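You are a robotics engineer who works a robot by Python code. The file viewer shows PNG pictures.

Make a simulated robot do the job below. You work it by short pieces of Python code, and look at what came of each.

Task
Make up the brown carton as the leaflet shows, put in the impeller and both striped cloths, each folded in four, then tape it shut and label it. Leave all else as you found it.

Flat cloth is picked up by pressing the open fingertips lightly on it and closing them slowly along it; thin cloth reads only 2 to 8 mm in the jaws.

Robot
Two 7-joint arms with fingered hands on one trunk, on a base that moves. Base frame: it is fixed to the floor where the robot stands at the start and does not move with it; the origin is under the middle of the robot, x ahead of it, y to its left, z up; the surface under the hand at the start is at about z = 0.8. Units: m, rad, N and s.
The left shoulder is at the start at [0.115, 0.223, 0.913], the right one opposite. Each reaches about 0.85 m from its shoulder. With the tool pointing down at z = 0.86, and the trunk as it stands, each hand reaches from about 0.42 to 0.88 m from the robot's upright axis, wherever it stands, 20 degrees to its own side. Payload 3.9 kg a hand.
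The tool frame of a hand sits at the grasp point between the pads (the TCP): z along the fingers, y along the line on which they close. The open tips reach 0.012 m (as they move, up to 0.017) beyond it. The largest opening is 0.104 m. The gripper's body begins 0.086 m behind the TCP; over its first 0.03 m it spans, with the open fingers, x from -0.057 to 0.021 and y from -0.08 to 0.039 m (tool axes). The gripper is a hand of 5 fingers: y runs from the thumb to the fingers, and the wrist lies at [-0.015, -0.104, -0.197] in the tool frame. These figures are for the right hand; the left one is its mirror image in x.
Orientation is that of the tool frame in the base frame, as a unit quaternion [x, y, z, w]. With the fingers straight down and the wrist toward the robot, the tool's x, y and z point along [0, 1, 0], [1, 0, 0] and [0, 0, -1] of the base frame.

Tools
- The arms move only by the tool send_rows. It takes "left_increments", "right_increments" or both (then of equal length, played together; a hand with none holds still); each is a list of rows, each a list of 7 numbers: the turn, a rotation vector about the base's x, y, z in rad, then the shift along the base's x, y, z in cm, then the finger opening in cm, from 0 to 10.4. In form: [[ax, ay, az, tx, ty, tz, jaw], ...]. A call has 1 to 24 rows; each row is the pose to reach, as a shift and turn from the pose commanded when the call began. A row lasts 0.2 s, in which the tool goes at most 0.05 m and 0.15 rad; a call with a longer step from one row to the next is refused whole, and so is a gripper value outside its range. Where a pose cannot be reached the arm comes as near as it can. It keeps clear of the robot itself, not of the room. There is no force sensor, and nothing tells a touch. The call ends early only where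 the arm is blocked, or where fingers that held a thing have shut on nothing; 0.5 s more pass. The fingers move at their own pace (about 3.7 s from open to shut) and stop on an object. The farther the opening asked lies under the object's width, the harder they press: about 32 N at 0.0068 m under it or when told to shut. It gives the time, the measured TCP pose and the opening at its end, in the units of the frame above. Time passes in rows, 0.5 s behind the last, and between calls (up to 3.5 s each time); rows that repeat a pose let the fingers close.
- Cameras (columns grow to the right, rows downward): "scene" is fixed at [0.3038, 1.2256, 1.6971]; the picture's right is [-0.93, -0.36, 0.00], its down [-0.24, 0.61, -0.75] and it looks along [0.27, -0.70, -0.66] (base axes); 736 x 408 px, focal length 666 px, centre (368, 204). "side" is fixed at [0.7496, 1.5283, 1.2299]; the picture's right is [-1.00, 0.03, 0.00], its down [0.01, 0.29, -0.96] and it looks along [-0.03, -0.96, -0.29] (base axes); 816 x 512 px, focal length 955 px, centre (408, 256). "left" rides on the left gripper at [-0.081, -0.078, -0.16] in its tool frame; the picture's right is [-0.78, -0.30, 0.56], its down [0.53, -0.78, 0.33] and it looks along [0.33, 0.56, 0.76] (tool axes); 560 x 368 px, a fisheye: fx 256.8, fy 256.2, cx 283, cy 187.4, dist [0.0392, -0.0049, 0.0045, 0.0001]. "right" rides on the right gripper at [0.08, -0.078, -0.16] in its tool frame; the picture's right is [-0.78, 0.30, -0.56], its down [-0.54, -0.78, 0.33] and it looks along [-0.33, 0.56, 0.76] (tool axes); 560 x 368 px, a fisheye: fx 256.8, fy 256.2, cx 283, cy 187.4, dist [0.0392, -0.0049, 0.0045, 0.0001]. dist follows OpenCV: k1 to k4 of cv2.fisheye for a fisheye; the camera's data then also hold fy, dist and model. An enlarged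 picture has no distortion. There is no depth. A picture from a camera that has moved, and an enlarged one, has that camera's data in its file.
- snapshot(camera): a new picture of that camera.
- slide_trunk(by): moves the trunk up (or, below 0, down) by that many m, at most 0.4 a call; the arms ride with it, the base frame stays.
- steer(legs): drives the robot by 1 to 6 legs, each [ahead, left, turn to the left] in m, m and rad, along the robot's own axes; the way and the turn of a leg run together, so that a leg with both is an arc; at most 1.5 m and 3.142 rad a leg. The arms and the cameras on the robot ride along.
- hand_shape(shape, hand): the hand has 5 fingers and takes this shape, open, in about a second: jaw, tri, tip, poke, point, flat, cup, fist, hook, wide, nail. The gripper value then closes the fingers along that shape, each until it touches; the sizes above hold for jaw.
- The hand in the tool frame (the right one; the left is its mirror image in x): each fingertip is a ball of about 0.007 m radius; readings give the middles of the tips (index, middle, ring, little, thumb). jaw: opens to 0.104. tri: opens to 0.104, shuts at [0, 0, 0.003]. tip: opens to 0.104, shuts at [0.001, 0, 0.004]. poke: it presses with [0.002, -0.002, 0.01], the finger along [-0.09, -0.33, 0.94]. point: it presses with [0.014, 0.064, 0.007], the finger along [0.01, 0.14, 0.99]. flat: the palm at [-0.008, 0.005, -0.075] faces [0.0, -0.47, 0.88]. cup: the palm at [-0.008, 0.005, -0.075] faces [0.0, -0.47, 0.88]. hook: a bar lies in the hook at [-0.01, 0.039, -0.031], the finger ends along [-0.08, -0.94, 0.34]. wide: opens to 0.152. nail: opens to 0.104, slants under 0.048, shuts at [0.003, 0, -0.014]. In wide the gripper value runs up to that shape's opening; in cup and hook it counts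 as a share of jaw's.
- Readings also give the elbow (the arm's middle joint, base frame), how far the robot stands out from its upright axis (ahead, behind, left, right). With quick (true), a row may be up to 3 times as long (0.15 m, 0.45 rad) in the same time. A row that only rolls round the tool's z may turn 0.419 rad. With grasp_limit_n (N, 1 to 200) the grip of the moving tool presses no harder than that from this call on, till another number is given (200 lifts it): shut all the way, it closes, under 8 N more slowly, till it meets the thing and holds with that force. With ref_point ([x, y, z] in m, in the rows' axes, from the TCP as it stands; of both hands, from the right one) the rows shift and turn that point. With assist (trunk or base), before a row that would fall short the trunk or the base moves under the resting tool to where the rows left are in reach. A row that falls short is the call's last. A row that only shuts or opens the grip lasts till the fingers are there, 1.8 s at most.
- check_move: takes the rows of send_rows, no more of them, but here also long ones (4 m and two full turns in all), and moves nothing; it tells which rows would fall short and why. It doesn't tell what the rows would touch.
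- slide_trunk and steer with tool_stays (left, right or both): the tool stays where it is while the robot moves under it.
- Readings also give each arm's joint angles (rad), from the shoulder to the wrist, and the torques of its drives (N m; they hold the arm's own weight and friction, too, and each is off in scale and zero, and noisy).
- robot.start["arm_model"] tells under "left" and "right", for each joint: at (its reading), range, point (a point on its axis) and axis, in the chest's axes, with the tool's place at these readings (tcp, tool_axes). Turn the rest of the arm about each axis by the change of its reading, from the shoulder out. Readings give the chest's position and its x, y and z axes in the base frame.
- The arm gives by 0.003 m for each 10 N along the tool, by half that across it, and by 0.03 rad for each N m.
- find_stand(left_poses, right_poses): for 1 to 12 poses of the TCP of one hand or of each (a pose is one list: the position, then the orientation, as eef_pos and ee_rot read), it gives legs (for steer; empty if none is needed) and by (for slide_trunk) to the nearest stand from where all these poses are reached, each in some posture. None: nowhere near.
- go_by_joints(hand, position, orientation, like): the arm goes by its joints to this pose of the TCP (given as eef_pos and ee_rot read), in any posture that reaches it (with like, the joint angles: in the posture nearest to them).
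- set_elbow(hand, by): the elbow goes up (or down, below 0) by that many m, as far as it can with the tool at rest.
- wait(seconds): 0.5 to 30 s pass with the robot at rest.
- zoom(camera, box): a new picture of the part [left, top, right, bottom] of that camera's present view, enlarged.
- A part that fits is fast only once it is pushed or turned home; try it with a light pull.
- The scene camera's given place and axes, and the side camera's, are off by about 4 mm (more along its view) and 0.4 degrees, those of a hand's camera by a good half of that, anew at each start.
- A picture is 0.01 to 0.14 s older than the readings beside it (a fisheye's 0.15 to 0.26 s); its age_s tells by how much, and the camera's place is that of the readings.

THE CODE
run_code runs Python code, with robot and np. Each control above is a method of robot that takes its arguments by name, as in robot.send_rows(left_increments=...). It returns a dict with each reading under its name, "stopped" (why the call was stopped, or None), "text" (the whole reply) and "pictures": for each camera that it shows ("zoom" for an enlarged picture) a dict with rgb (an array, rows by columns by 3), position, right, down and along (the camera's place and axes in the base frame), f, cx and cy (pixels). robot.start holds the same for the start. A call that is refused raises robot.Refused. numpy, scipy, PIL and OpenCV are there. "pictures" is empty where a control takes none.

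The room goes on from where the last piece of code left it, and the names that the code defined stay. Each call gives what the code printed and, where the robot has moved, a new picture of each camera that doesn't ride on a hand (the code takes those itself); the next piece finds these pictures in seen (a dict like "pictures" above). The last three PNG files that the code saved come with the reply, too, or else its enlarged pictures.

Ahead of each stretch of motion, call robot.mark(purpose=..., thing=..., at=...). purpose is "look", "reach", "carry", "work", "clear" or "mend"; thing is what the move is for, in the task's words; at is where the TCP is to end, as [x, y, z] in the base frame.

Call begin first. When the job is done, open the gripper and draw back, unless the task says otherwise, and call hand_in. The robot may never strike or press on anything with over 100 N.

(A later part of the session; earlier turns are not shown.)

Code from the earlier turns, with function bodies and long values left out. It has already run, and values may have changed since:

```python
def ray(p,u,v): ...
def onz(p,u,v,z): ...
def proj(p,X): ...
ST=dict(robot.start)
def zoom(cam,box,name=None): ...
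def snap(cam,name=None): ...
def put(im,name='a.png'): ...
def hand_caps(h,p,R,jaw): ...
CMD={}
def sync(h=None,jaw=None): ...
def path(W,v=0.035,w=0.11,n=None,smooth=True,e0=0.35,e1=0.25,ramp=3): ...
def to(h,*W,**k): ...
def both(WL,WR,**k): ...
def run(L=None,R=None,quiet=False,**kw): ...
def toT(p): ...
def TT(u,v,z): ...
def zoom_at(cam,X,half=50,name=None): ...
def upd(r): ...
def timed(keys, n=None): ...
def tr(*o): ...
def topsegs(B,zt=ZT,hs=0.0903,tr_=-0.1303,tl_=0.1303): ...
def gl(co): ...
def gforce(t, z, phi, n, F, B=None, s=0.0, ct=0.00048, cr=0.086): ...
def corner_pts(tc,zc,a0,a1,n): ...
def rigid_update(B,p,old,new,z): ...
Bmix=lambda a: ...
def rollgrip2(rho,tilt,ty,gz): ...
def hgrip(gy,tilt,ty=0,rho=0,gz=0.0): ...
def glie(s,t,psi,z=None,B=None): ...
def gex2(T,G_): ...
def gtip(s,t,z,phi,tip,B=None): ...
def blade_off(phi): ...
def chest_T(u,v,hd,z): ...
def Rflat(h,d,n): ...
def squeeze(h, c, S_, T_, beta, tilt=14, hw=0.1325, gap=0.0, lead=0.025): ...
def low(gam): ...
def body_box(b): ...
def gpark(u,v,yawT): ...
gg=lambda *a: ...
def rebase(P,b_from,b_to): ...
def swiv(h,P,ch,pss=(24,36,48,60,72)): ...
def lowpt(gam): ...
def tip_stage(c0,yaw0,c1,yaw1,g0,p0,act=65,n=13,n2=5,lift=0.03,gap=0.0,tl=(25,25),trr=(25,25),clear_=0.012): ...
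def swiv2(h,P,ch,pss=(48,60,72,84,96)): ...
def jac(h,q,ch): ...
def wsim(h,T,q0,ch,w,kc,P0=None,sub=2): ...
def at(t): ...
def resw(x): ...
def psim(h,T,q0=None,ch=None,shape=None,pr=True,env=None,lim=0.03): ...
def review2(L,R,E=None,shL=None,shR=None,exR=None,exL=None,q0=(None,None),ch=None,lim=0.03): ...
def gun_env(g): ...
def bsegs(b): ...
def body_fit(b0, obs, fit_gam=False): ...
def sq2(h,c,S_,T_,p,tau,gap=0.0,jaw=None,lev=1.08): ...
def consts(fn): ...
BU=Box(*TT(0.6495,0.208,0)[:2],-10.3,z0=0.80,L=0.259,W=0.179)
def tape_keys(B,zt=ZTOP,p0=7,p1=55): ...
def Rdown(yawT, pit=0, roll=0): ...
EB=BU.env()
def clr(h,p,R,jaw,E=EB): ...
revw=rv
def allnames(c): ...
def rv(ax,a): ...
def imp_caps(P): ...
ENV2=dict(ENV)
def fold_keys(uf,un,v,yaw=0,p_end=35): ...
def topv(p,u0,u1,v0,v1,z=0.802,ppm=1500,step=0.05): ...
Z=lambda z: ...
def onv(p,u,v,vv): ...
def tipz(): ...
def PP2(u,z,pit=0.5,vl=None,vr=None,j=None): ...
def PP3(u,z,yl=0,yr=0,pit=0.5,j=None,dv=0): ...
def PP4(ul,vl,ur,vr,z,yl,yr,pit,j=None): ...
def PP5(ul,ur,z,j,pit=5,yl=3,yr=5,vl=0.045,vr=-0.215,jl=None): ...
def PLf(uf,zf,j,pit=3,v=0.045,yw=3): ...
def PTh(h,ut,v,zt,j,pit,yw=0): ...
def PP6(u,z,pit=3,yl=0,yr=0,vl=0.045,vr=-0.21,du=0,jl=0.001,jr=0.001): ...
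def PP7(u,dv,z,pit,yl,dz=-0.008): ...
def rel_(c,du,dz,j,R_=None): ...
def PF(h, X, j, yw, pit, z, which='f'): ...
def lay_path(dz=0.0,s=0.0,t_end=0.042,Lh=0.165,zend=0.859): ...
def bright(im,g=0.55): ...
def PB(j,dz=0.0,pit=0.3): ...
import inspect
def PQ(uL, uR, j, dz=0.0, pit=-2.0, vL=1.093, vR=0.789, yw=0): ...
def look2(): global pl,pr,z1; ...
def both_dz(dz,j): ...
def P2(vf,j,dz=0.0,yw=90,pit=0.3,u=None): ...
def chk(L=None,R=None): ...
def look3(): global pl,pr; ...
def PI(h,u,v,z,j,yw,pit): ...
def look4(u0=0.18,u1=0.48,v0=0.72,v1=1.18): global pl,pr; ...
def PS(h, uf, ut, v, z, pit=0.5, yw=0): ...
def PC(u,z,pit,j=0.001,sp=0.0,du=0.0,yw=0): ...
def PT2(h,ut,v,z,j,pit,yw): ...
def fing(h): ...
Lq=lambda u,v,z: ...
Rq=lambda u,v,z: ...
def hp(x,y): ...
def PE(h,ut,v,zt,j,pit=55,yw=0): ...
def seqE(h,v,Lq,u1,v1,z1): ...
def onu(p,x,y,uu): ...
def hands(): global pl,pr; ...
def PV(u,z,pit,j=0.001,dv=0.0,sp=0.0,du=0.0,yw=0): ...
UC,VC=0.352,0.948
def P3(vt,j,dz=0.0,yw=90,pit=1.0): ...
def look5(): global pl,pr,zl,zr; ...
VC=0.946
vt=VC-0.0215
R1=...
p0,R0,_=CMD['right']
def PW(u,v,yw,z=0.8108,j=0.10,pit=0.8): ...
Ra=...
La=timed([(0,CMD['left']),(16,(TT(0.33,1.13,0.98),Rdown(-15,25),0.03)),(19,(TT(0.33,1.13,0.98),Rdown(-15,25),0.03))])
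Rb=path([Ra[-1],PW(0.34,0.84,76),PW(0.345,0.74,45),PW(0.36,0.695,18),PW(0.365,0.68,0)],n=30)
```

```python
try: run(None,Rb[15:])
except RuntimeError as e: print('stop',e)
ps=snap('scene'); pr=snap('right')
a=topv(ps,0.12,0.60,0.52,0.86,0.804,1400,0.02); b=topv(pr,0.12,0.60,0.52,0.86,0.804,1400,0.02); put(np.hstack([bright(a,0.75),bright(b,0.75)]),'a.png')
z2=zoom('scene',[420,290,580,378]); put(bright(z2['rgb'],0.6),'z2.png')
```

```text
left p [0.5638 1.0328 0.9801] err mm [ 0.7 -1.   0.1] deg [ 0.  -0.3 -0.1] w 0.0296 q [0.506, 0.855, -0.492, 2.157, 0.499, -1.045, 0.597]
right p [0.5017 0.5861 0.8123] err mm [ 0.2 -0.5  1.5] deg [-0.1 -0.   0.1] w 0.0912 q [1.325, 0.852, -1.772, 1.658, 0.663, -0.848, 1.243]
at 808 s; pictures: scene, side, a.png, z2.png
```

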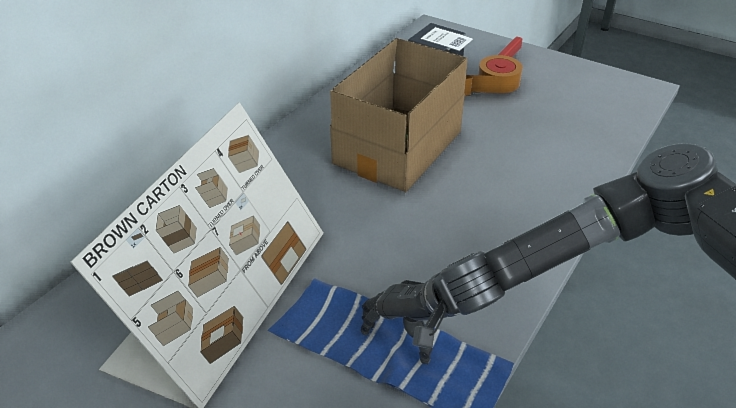

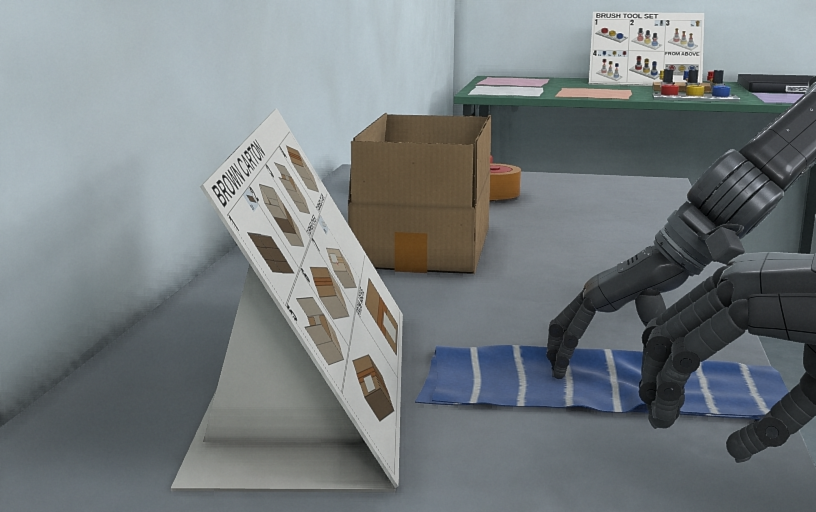

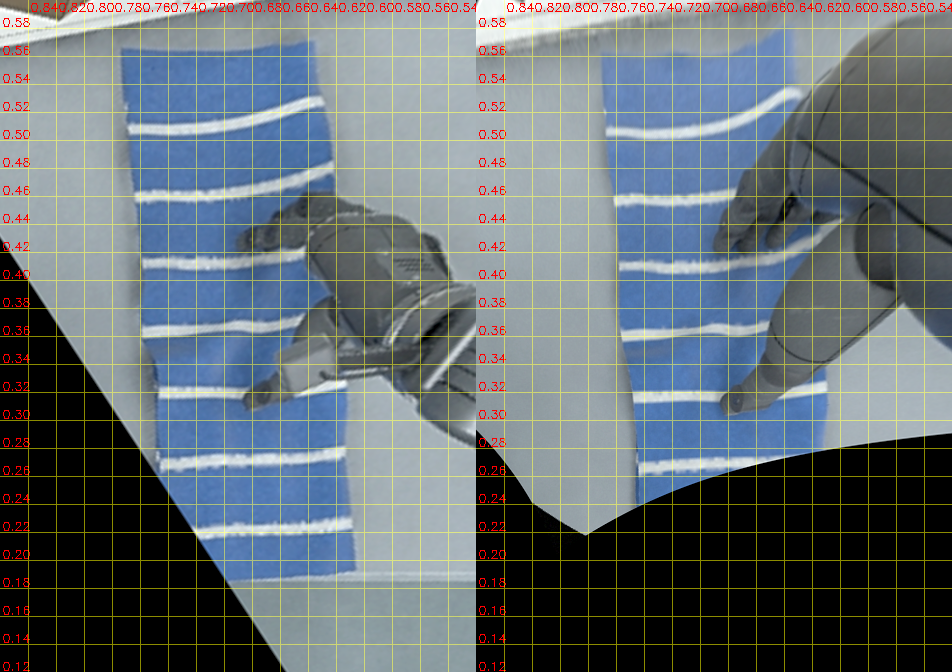

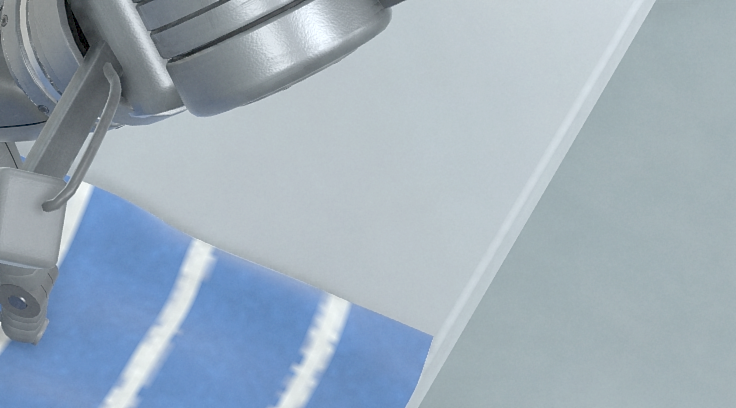

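```python
robot.mark(purpose='work',thing='blue striped cloth',at=TT(0.345,0.678,0.812).tolist())
R1=timed([(0,CMD['right']),(6,PW(0.345,0.677,-4.5))])
try: run(None,R1)
except RuntimeError as e: print('stop',e)
ps=snap('scene'); pr=snap('right')
a=topv(ps,0.12,0.60,0.52,0.86,0.804,1400,0.02); b=topv(pr,0.12,0.60,0.52,0.86,0.804,1400,0.02); put(np.hstack([bright(a,0.75),bright(b,0.75)]),'a.png')
z2=zoom('scene',[440,330,580,408]); put(bright(z2['rgb'],0.6),'z2.png')
```

```text
left p [0.5637 1.0328 0.9801] err mm [ 0.6 -1.   0.1] deg [ 0.1 -0.2 -0.1] w 0.0296 q [0.506, 0.855, -0.492, 2.157, 0.499, -1.045, 0.597]
right p [0.4818 0.5874 0.8125] err mm [ 0.5 -0.6  1.7] deg [-0.2 -0.2 -0.1] w 0.0904 q [1.293, 0.883, -1.752, 1.745, 0.588, -0.946, 1.365]
at 812 s; pictures: scene, side, a.png, z2.png
```

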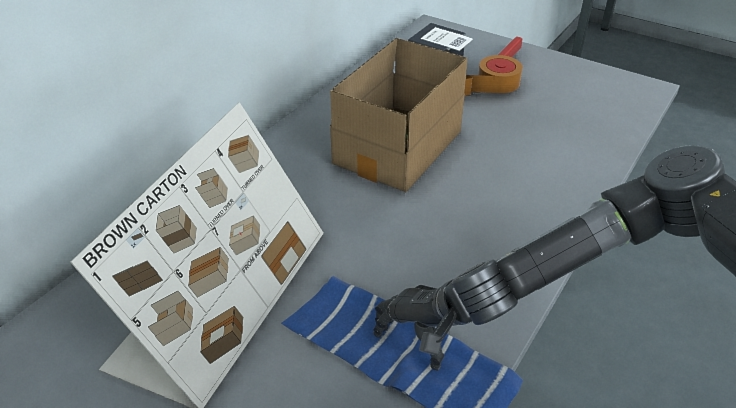

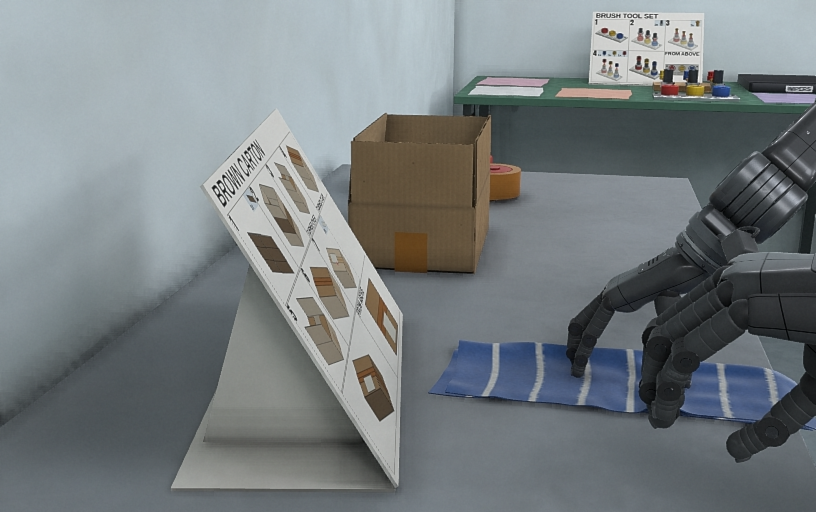

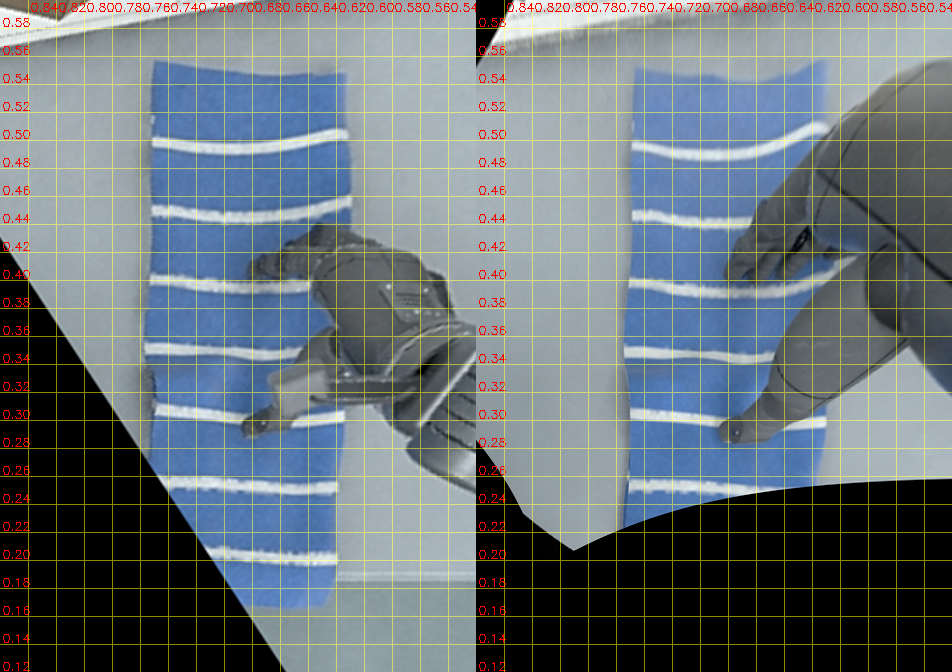

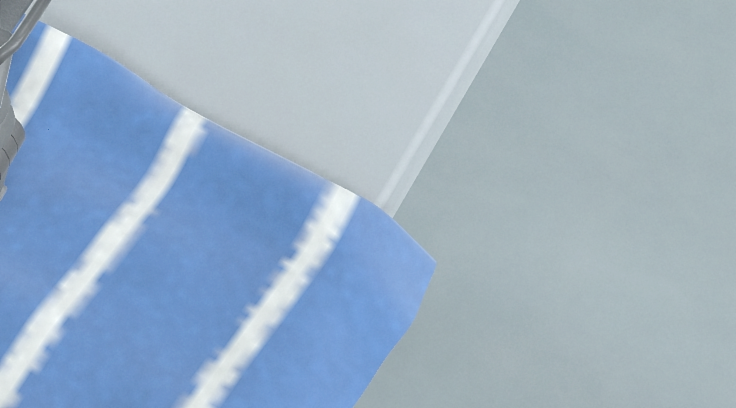

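```python
robot.mark(purpose='clear',thing='blue striped cloth',at=TT(0.363,0.80,1.08).tolist())
L1,R1=both([(TT(0.343,1.10,1.08),Rdown(-15,8),0.03)],[PW(0.345,0.677,-4.5,0.835),(TT(0.35,0.72,0.97),Rdown(15,4),0.08),(TT(0.363,0.80,1.08),Rdown(40,4),0.06)])
o=revw(L1,R1,ENV2)
run(L1,R1)
print({k:v for k,v in ST.items() if 'stand' in k or 'base' in k or 'robot' in k})
```

```text
left n 12 ikerr 0.0000 margin 0.37 (J4 row 0) elbow z min 1.006 q [ 1.07  0.67 -0.62  1.95  0.85 -1.61  0.54] {}
right n 12 ikerr 0.0000 margin 0.62 (J4 row 5) elbow z min 1.126 q [ 1.73  0.77 -1.52  1.69  1.5  -1.01  0.28] {'table': (0.012, 0)}
 arms 0.212 row 11 chest 0.225 steps [0.011, 0.032] [0.033, 0.105]
  near: table:R 0.012@0
left p [0.57   1.0018 1.0794] err mm [ 0.5  0.1 -0.6] deg [0.2 0.  0.2] w 0.0296 q [1.061, 0.661, -0.604, 1.958, 0.843, -1.625, 0.545]
right p [0.5254 0.7046 1.0801] err mm [0.3 0.3 0.1] deg [-0.1 -0.4 -0. ] w 0.0608 q [1.773, 0.775, -1.569, 1.707, 1.515, -0.979, 0.293]
{'robot x, y, heading': [0.0256, 0.9333, -0.211], 'stands out': [0.61, 0.36, 0.49, 0.51]}
at 817 s; pictures: scene, side
```

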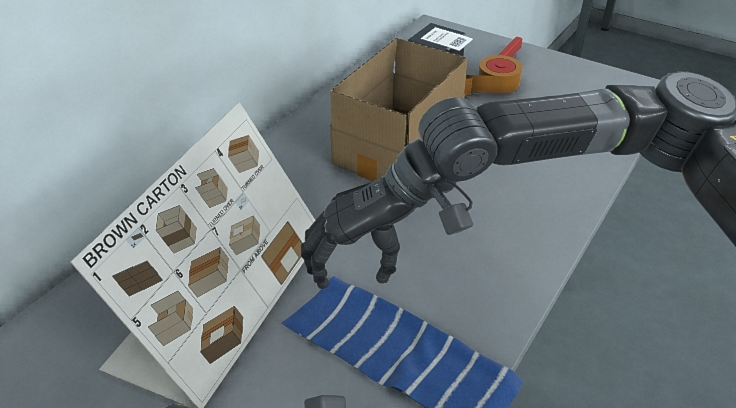

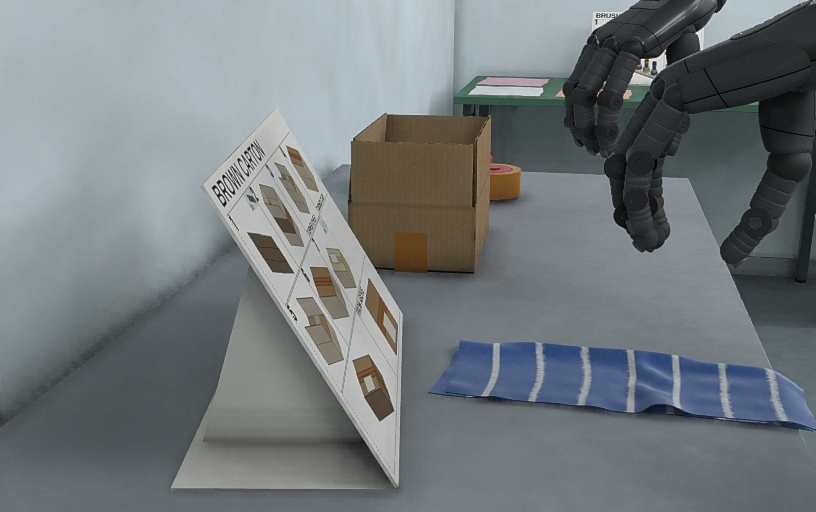

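```python
robot.mark(purpose='mend',thing='green striped cloth',at=TT(0.635,0.11,1.08).tolist())
r=robot.steer(legs=[[0.08,-0.50,0],[0.19,-0.19,0]]); upd(r); sync()
x,y,h_=ST['robot x, y, heading']; print(np.round(toT(np.array([x,y,0])),4),np.degrees(h_),r['stopped'])
hands()
zr=zoom_at('right',BU.P(0,0,0.84),85); put(bright(zr['rgb'],0.55),'z3.png')
zl=zoom_at('left',BU.P(0,0,0.84),85); put(bright(zl['rgb'],0.55),'z4.png')
```

```text
[0.0959 0.2261 0.    ] -12.490479933851946 None
at 822 s; pictures: scene, side, h.png, z3.png, z4.png
```

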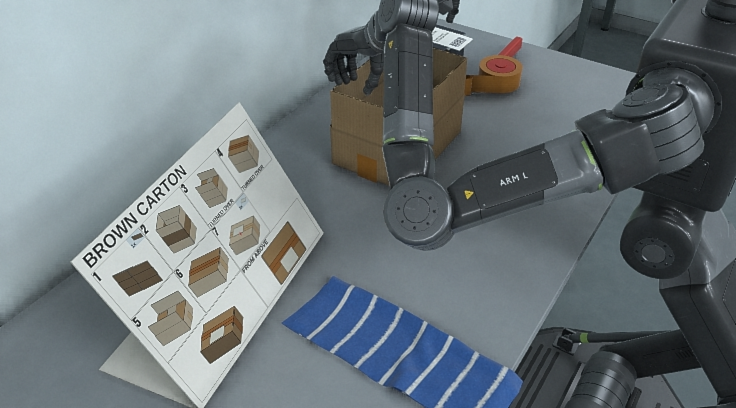

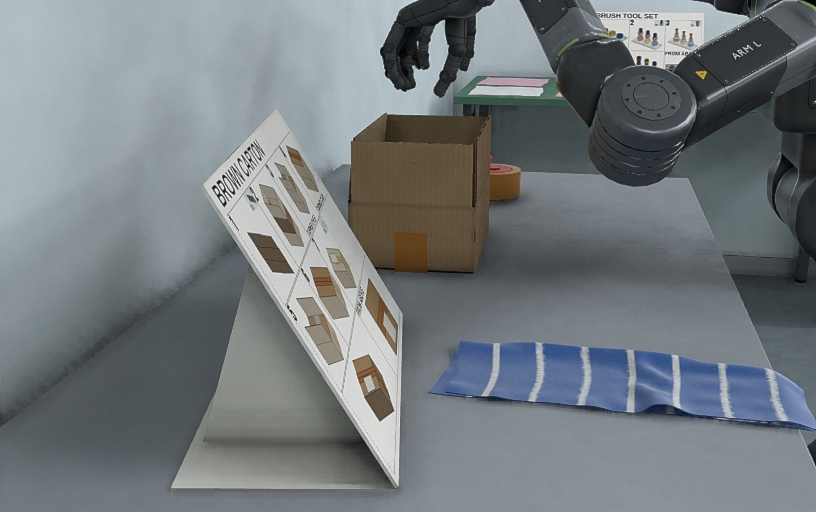

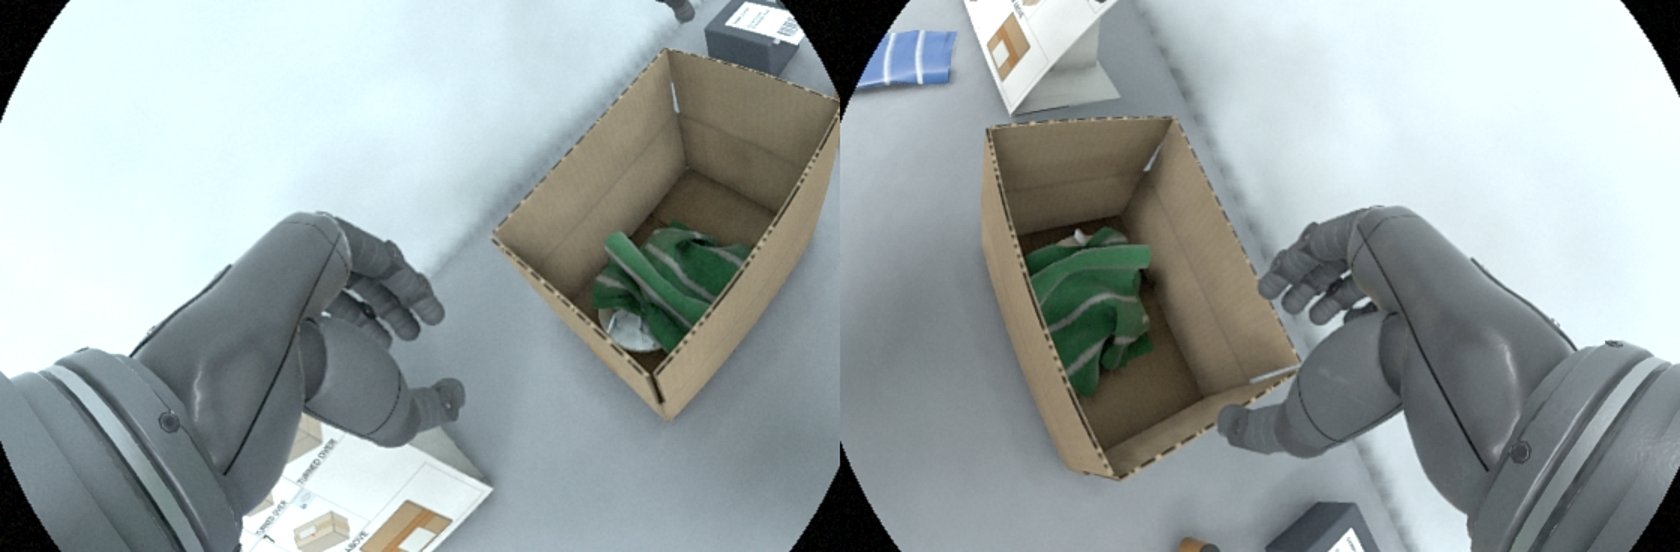

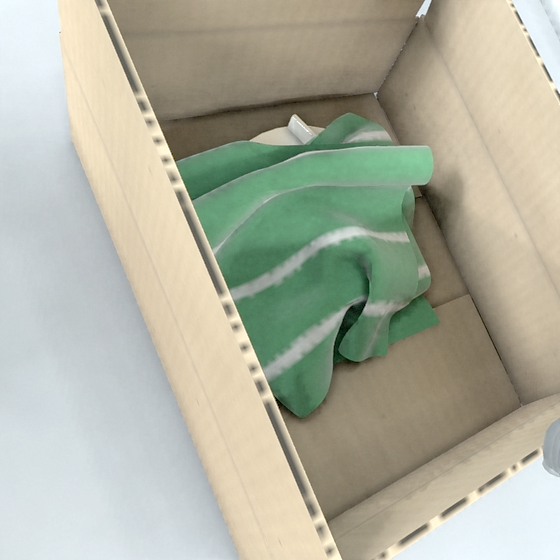

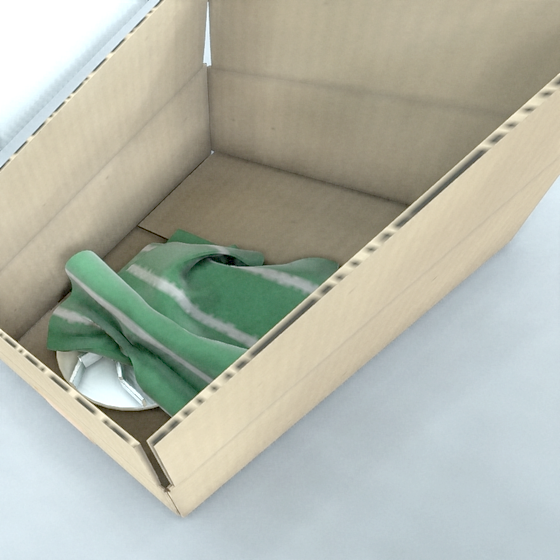

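```python
def epi(p1,x,y,p2,poly):
    o,d=ray(p1,x,y); ts=np.linspace(0.15,0.7,1100); X=o+ts[:,None]*d; q=proj(p2,X)
    P=np.array(poly,float); S=np.vstack([np.linspace(a,b,60) for a,b in zip(P,P[1:])])
    D=np.linalg.norm(q[:,None]-S[None],axis=2).min(1); i=D.argmin(); return X[i],D[i]
polyL=[(72,280),(110,315),(160,350),(205,387)]
for x,y in [(222,242),(250,207),(290,172),(330,155),(380,148)]:
    X,e=epi(zr,x,y,zl,polyL); print((x,y),np.round(BU.inv(X),4),round(e,1))
print('far end',np.round(BU.inv(tr((zr,431,165),(zl,82,258))),4))
polyL2=[(128,268),(170,290),(215,318),(260,345)]
for x,y in [(235,295),(290,265),(350,233)]:
    X,e=epi(zr,x,y,zl,polyL2); print('stripe2',(x,y),np.round(BU.inv(X),4),round(e,1))
for x,y in [(57,360),(80,395),(120,409),(155,407)]: print('disc',np.round(BU.inv(onz(zl,x,y,0.812)),4))
for x,y in [(250,140),(275,128),(320,126)]: print('disc R',np.round(BU.inv(onz(zr,x,y,0.812)),4))
```

```text
(222, 242) [-0.0417  0.0464  0.7947] 5.9
(250, 207) [-0.0286  0.0517  0.83  ] 0.3
(290, 172) [-0.0097  0.056   0.8601] 0.3
(330, 155) [0.0119 0.0573 0.8699] 0.3
(380, 148) [0.0407 0.0535 0.8737] 0.2
far end [0.0644 0.0327 0.8795]
stripe2 (235, 295) [-0.0509  0.0066  0.8157] 7.6
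stripe2 (290, 265) [-0.0224  0.0094  0.8334] 0.2
stripe2 (350, 233) [0.0106 0.0127 0.8513] 0.4
disc [0.0497 0.0997 0.812 ]
disc [0.0143 0.111  0.812 ]
disc [-0.0143  0.0999  0.812 ]
disc [-0.0297  0.0825  0.812 ]
disc R [-0.0078  0.1027  0.812 ]
disc R [0.0095 0.1081 0.812 ]
disc R [0.0378 0.1039 0.812 ]
at 822 s; pictures: none, as the robot has not moved
```

```python
Ry2=Rdown(90,1)
A=[(BU.P(0.005,0.02,1.06),Rdown(80,1),0.045),(BU.P(0.012,0.044,0.99),Ry2,0.04),(BU.P(0.012,0.046,0.90),Ry2,0.04)]
Lp=[(TT(0.60,0.45,1.10),Rdown(-25,8),0.03)]
L1,R1=both(Lp,A)
o=revw(L1,R1,ENV2)
robot.mark(purpose='mend',thing='green striped cloth',at=BU.P(0.012,0.046,0.863).tolist())
run(L1,R1)
zr=zoom('right',[170,130,350,310]); zl=zoom_at('left',BU.P(0,0.03,0.86),60); put(np.hstack([bright(zl['rgb'],0.55),bright(zr['rgb'],0.55)]),'z3.png')
```

```text
left n 14 ikerr 0.0000 margin 0.39 (J6 row 0) elbow z min 1.072 q [ 1.07  0.83 -0.54  1.94  1.11 -1.52  0.33] {}
right n 14 ikerr 0.0000 margin 0.58 (J2 row 13) elbow z min 1.118 q [ 1.36  0.18 -1.41  0.9   1.87 -1.11 -1.01] {}
 arms 0.118 row 8 chest 0.259 steps [0.004, 0.016] [0.035, 0.11]
  near: wF:R 0.028@13, F:R 0.017@13, L:R 0.022@13
left p [0.6821 0.3119 1.1004] err mm [0.  0.  0.4] deg [-0.2 -0.1  0.1] w 0.0296 q [1.033, 0.789, -0.476, 1.953, 1.084, -1.573, 0.316]
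right p [0.6987 0.1084 0.9003] err mm [-0.2  0.4  0.3] deg [ 0.2 -0.   0. ] w 0.0408 q [1.368, 0.197, -1.436, 0.923, 1.887, -1.093, -1.005]
at 826 s; pictures: scene, side, z3.png
```

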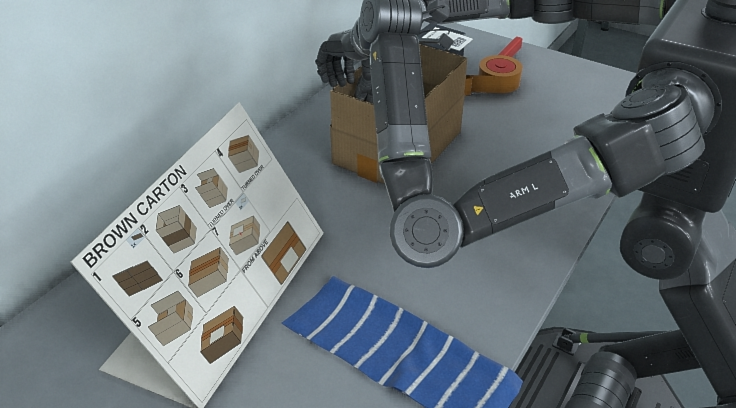

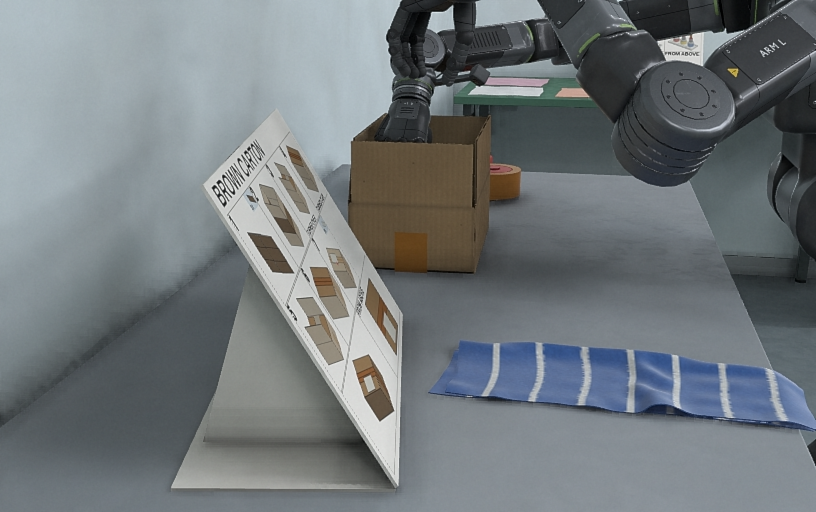

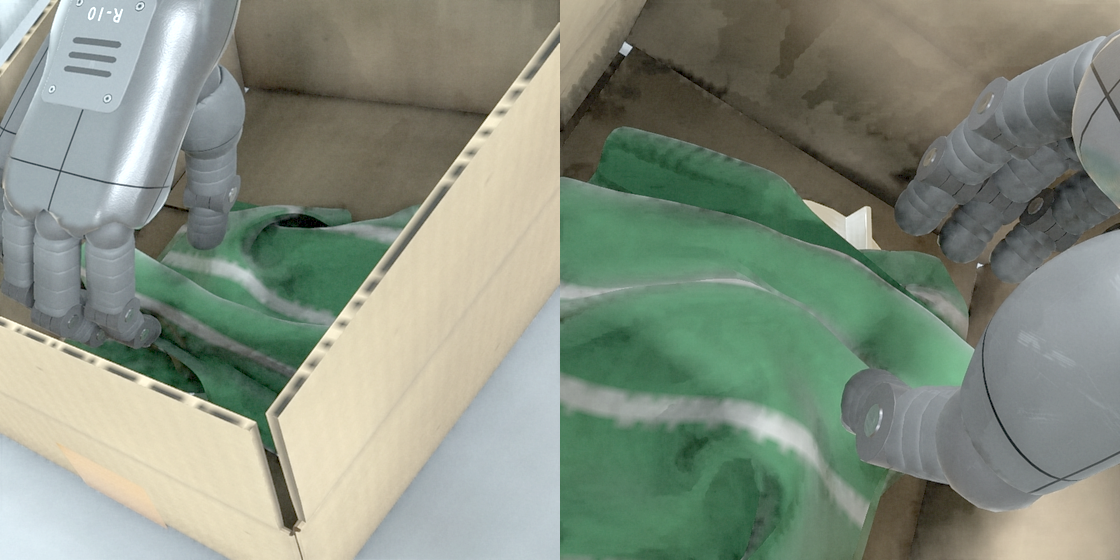

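```python
P_=lambda z,j,t=0.046: (BU.P(0.012,t,z),Ry2,j)
R1=[P_(0.888,0.04),P_(0.872,0.04),P_(0.862,0.04),P_(0.860,0.034),P_(0.86,0.028),P_(0.86,0.022),P_(0.86,0.016),P_(0.86,0.001),P_(0.86,0.001),P_(0.86,0.001),P_(0.864,0.001),P_(0.874,0.001),P_(0.89,0.001,0.043),P_(0.91,0.001,0.04),P_(0.93,0.001,0.035)]
try: run(None,R1)
except RuntimeError as e: print('stop',e)
zr=zoom('right',[130,130,350,350]); zl=zoom_at('left',BU.P(0,0.03,0.88),60); put(np.hstack([bright(zl['rgb'],0.55),bright(zr['rgb'],0.55)]),'z3.png')
```

```text
left p [0.6822 0.312  1.1002] err mm [0.1 0.1 0.2] deg [-0.2 -0.1  0.1] w 0.0296 q [1.031, 0.789, -0.476, 1.953, 1.084, -1.571, 0.314]
right p [0.6975 0.0974 0.9306] err mm [0.5 0.2 0.6] deg [ 0. -0.  0.] w 0.012 q [1.426, 0.236, -1.449, 0.969, 1.922, -1.122, -0.976]
at 831 s; pictures: scene, side, z3.png
```

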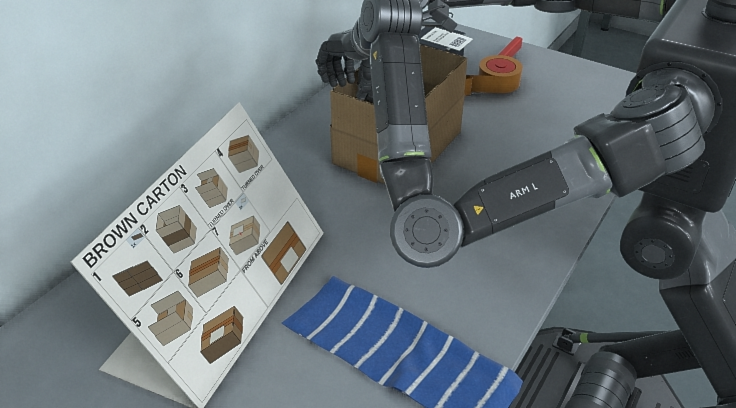

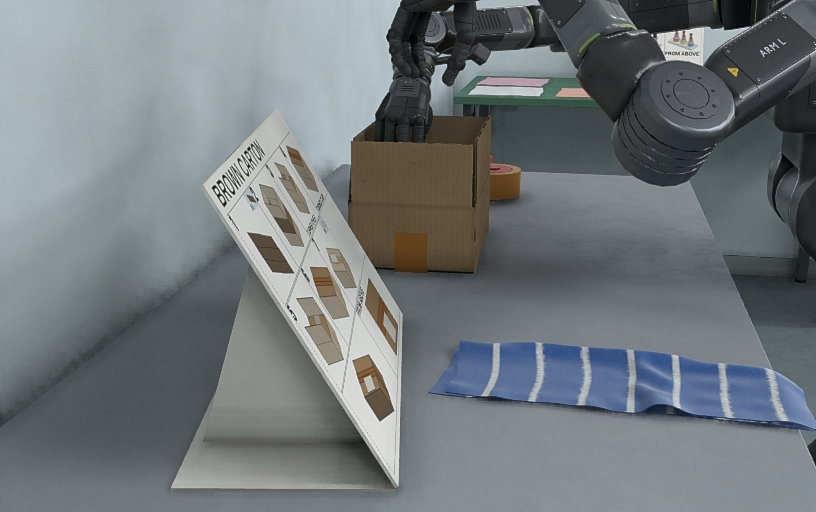

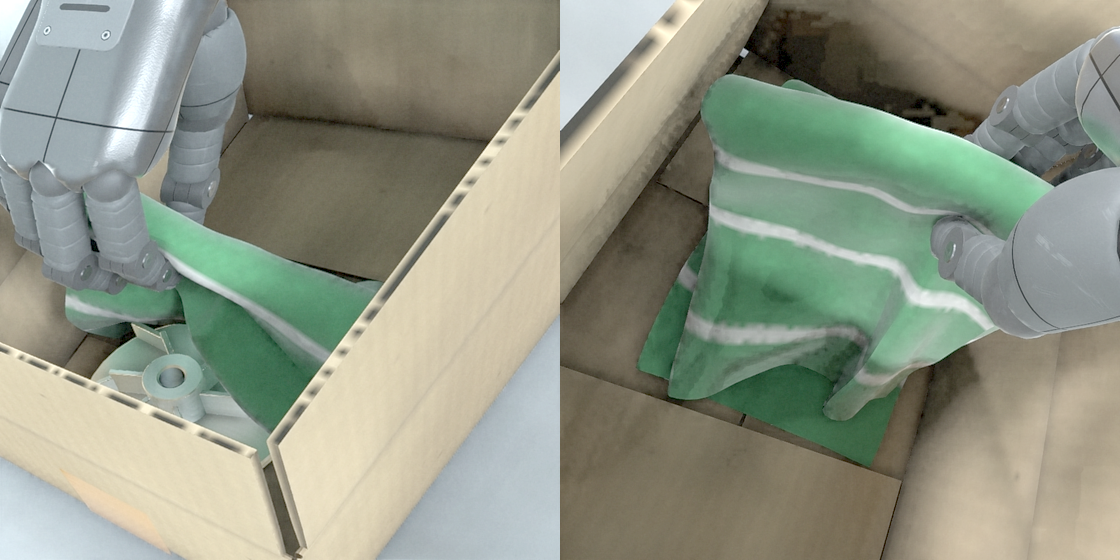

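```python
A=[(BU.P(0.008,0.02,1.05),Ry2,0.001),(BU.P(0.0,0.0,1.20),Rdown(85,1),0.001),(BU.P(-0.04,-0.03,1.25),Rdown(65,4),0.001),(TT(0.50,0.06,1.25),Rdown(30,14),0.001)]
R1=to('right',*A) if False else path([CMD['right']]+A,v=0.03)
o=revw(None,R1,ENV2); print(len(R1))
robot.mark(purpose='carry',thing='green striped cloth',at=TT(0.50,0.06,1.25).tolist())
try: run(None,R1)
except RuntimeError as e: print('stop',e)
hands()
zl=zoom_at('left',BU.P(0,0.03,0.82),50); put(bright(zl['rgb'],0.55),'z3.png')
```

```text
right n 22 ikerr 0.0000 margin 0.40 (J4 row 21) elbow z min 1.143 q [ 2.07  1.07 -1.29  2.11  1.63 -1.29  0.64] {}
 arms 0.152 row 4 chest 0.173 steps None [0.029, 0.105]
  table [('L', 0.207, 0), ('R', 0.129, 0)]
  near: F:R 0.021@0
22
left p [0.6816 0.3108 1.1007] err mm [-0.5 -1.1  0.7] deg [-0.2 -0.1  0.1] w 0.0296 q [1.031, 0.785, -0.473, 1.948, 1.082, -1.573, 0.311]
right p [ 0.5015 -0.0478  1.2502] err mm [0.2 0.1 0.2] deg [-0.   0.1  0.2] w 0.012 q [2.154, 1.079, -1.389, 2.108, 1.658, -1.253, 0.634]
at 838 s; pictures: scene, side, h.png, z3.png
```

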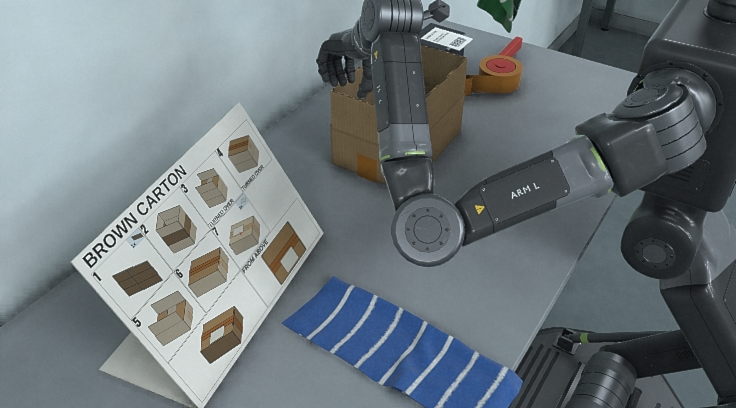

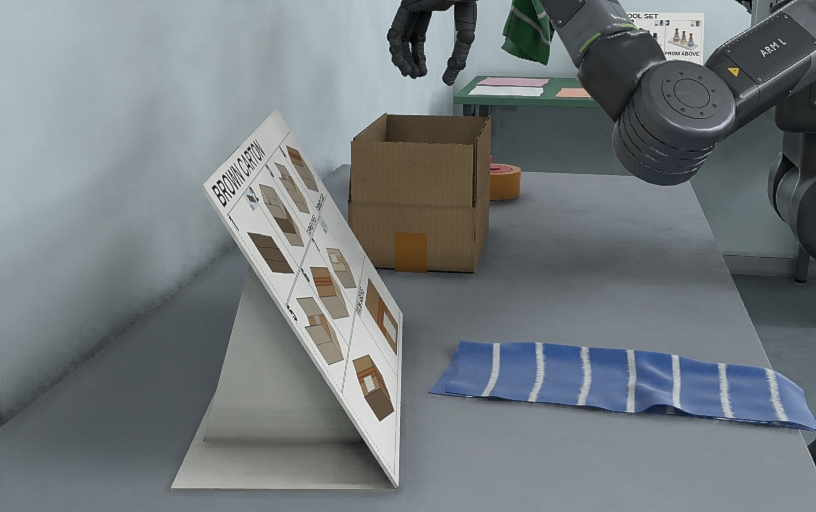

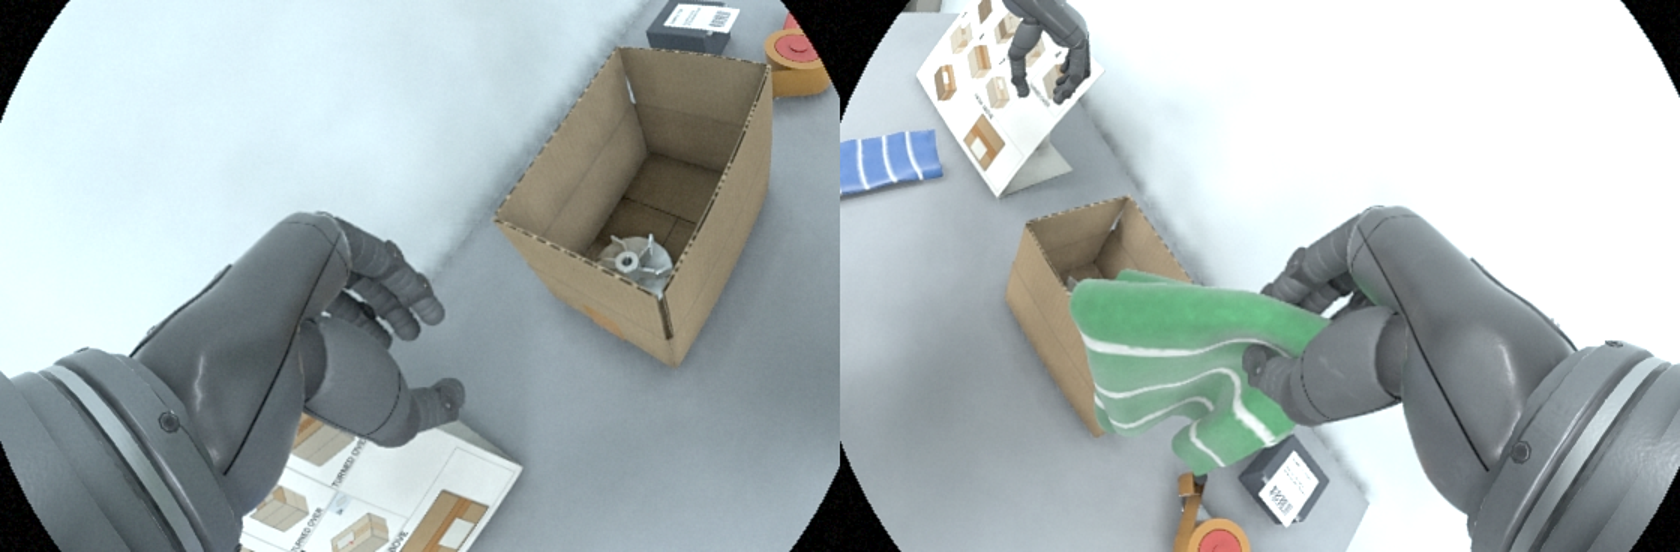

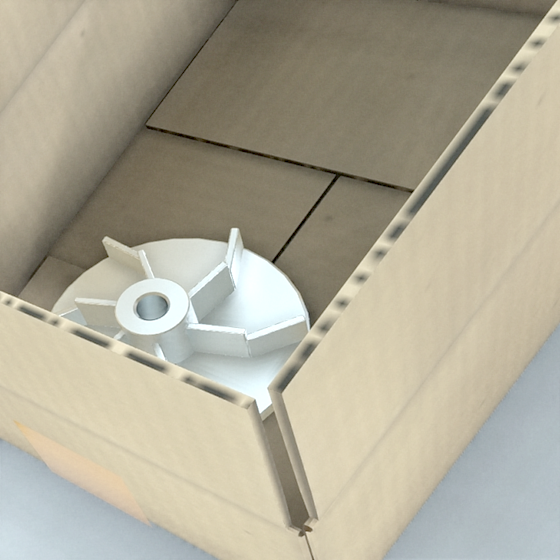

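```python
Q=np.array([BU.inv(onz(zl,x,y,0.811))[:2] for x,y in [(55,308),(100,262),(200,238),(270,260),(306,305)]])
A_=np.c_[2*Q,np.ones(len(Q))]; s_=np.linalg.lstsq(A_,(Q**2).sum(1),rcond=None)[0]; print('disc',s_[:2],np.sqrt(s_[2]+s_[:2]@s_[:2]))
for z in (0.835,0.84,0.845): print(z,np.round(BU.inv(onz(zl,152,307,z)),4))
print(list(EB)); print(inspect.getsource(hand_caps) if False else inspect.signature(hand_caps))
HC=hand_caps('right',np.zeros(3),np.eye(3),0.001)
for c in HC: print(np.round(c[0],3),np.round(c[1],3),c[2])
```

```text
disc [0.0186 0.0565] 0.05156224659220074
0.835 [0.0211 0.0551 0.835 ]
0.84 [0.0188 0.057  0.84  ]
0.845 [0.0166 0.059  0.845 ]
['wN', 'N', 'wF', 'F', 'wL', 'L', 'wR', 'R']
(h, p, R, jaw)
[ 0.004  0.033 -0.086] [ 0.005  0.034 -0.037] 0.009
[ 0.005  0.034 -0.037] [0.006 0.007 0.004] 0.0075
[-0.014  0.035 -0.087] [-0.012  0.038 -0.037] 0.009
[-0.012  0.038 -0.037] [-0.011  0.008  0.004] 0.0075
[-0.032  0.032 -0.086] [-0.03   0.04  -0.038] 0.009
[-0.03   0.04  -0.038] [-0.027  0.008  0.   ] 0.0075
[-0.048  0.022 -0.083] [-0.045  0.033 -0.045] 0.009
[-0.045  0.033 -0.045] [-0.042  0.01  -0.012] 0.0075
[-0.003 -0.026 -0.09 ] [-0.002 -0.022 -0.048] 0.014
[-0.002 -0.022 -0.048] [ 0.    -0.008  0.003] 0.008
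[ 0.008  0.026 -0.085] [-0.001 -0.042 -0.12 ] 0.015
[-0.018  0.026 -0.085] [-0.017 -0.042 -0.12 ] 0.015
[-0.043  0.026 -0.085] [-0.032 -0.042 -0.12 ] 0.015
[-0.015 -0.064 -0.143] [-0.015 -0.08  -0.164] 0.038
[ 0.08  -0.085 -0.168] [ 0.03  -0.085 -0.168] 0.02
at 838 s; pictures: none, as the robot has not moved
```

```python
robot.mark(purpose='carry',thing='green striped cloth',at=TT(0.42,0.226,0.83).tolist())
r=robot.steer(legs=[[-0.38,0,0]]); upd(r); sync()
x,y,h_=ST['robot x, y, heading']; print(np.round(toT(np.array([x,y,0])),4),np.degrees(h_),r['stopped'],CMD['right'][2])
CMD['right']=(CMD['right'][0],CMD['right'][1],0.001)
A=[(TT(0.20,0.15,1.17),Rdown(12,16),0.001),(TT(0.225,0.20,1.06),Rdown(0,12),0.001)]
Lp=[(TT(0.30,0.47,0.96),Rdown(-25,22),0.03)]
L1,R1=both(Lp,A)
o=revw(L1,R1,ENV2)
try: run(L1,R1)
except RuntimeError as e: print('stop',e)
hands(); z2=zoom_at('scene',TT(0.225,0.2,0.93),60); put(bright(z2['rgb'],0.7),'z2.png'); z1=zoom_at('side',TT(0.225,0.2,0.93),90); put(bright(z1['rgb'],0.7),'z1.png')
```

```text
[-0.2803  0.2282  0.    ] -11.917522138721123 None 0.001
left n 11 ikerr 0.0000 margin 0.47 (J6 row 0) elbow z min 1.007 q [ 0.65  0.76 -0.47  1.72  0.93 -0.91  0.04] {}
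right n 11 ikerr 0.0000 margin 0.41 (J4 row 0) elbow z min 1.261 q [ 1.83  0.43 -1.71  1.92  0.9  -1.43  1.59] {}
 arms 0.178 row 10 chest 0.178 steps [0.02, 0.029] [0.033, 0.076]
  near: 
left p [0.3944 0.3961 0.9592] err mm [ 1.2  0.8 -0.8] deg [ 0.1  0.3 -0.1] w 0.0296 q [0.642, 0.757, -0.445, 1.735, 0.92, -0.929, 0.031]
right p [0.2635 0.1478 1.0598] err mm [ 1.1  0.3 -0.2] deg [-0.2  0.1  0.3] w 0.0096 q [1.862, 0.428, -1.737, 1.937, 0.911, -1.412, 1.609]
at 847 s; pictures: scene, side, h.png, z2.png, z1.png
```

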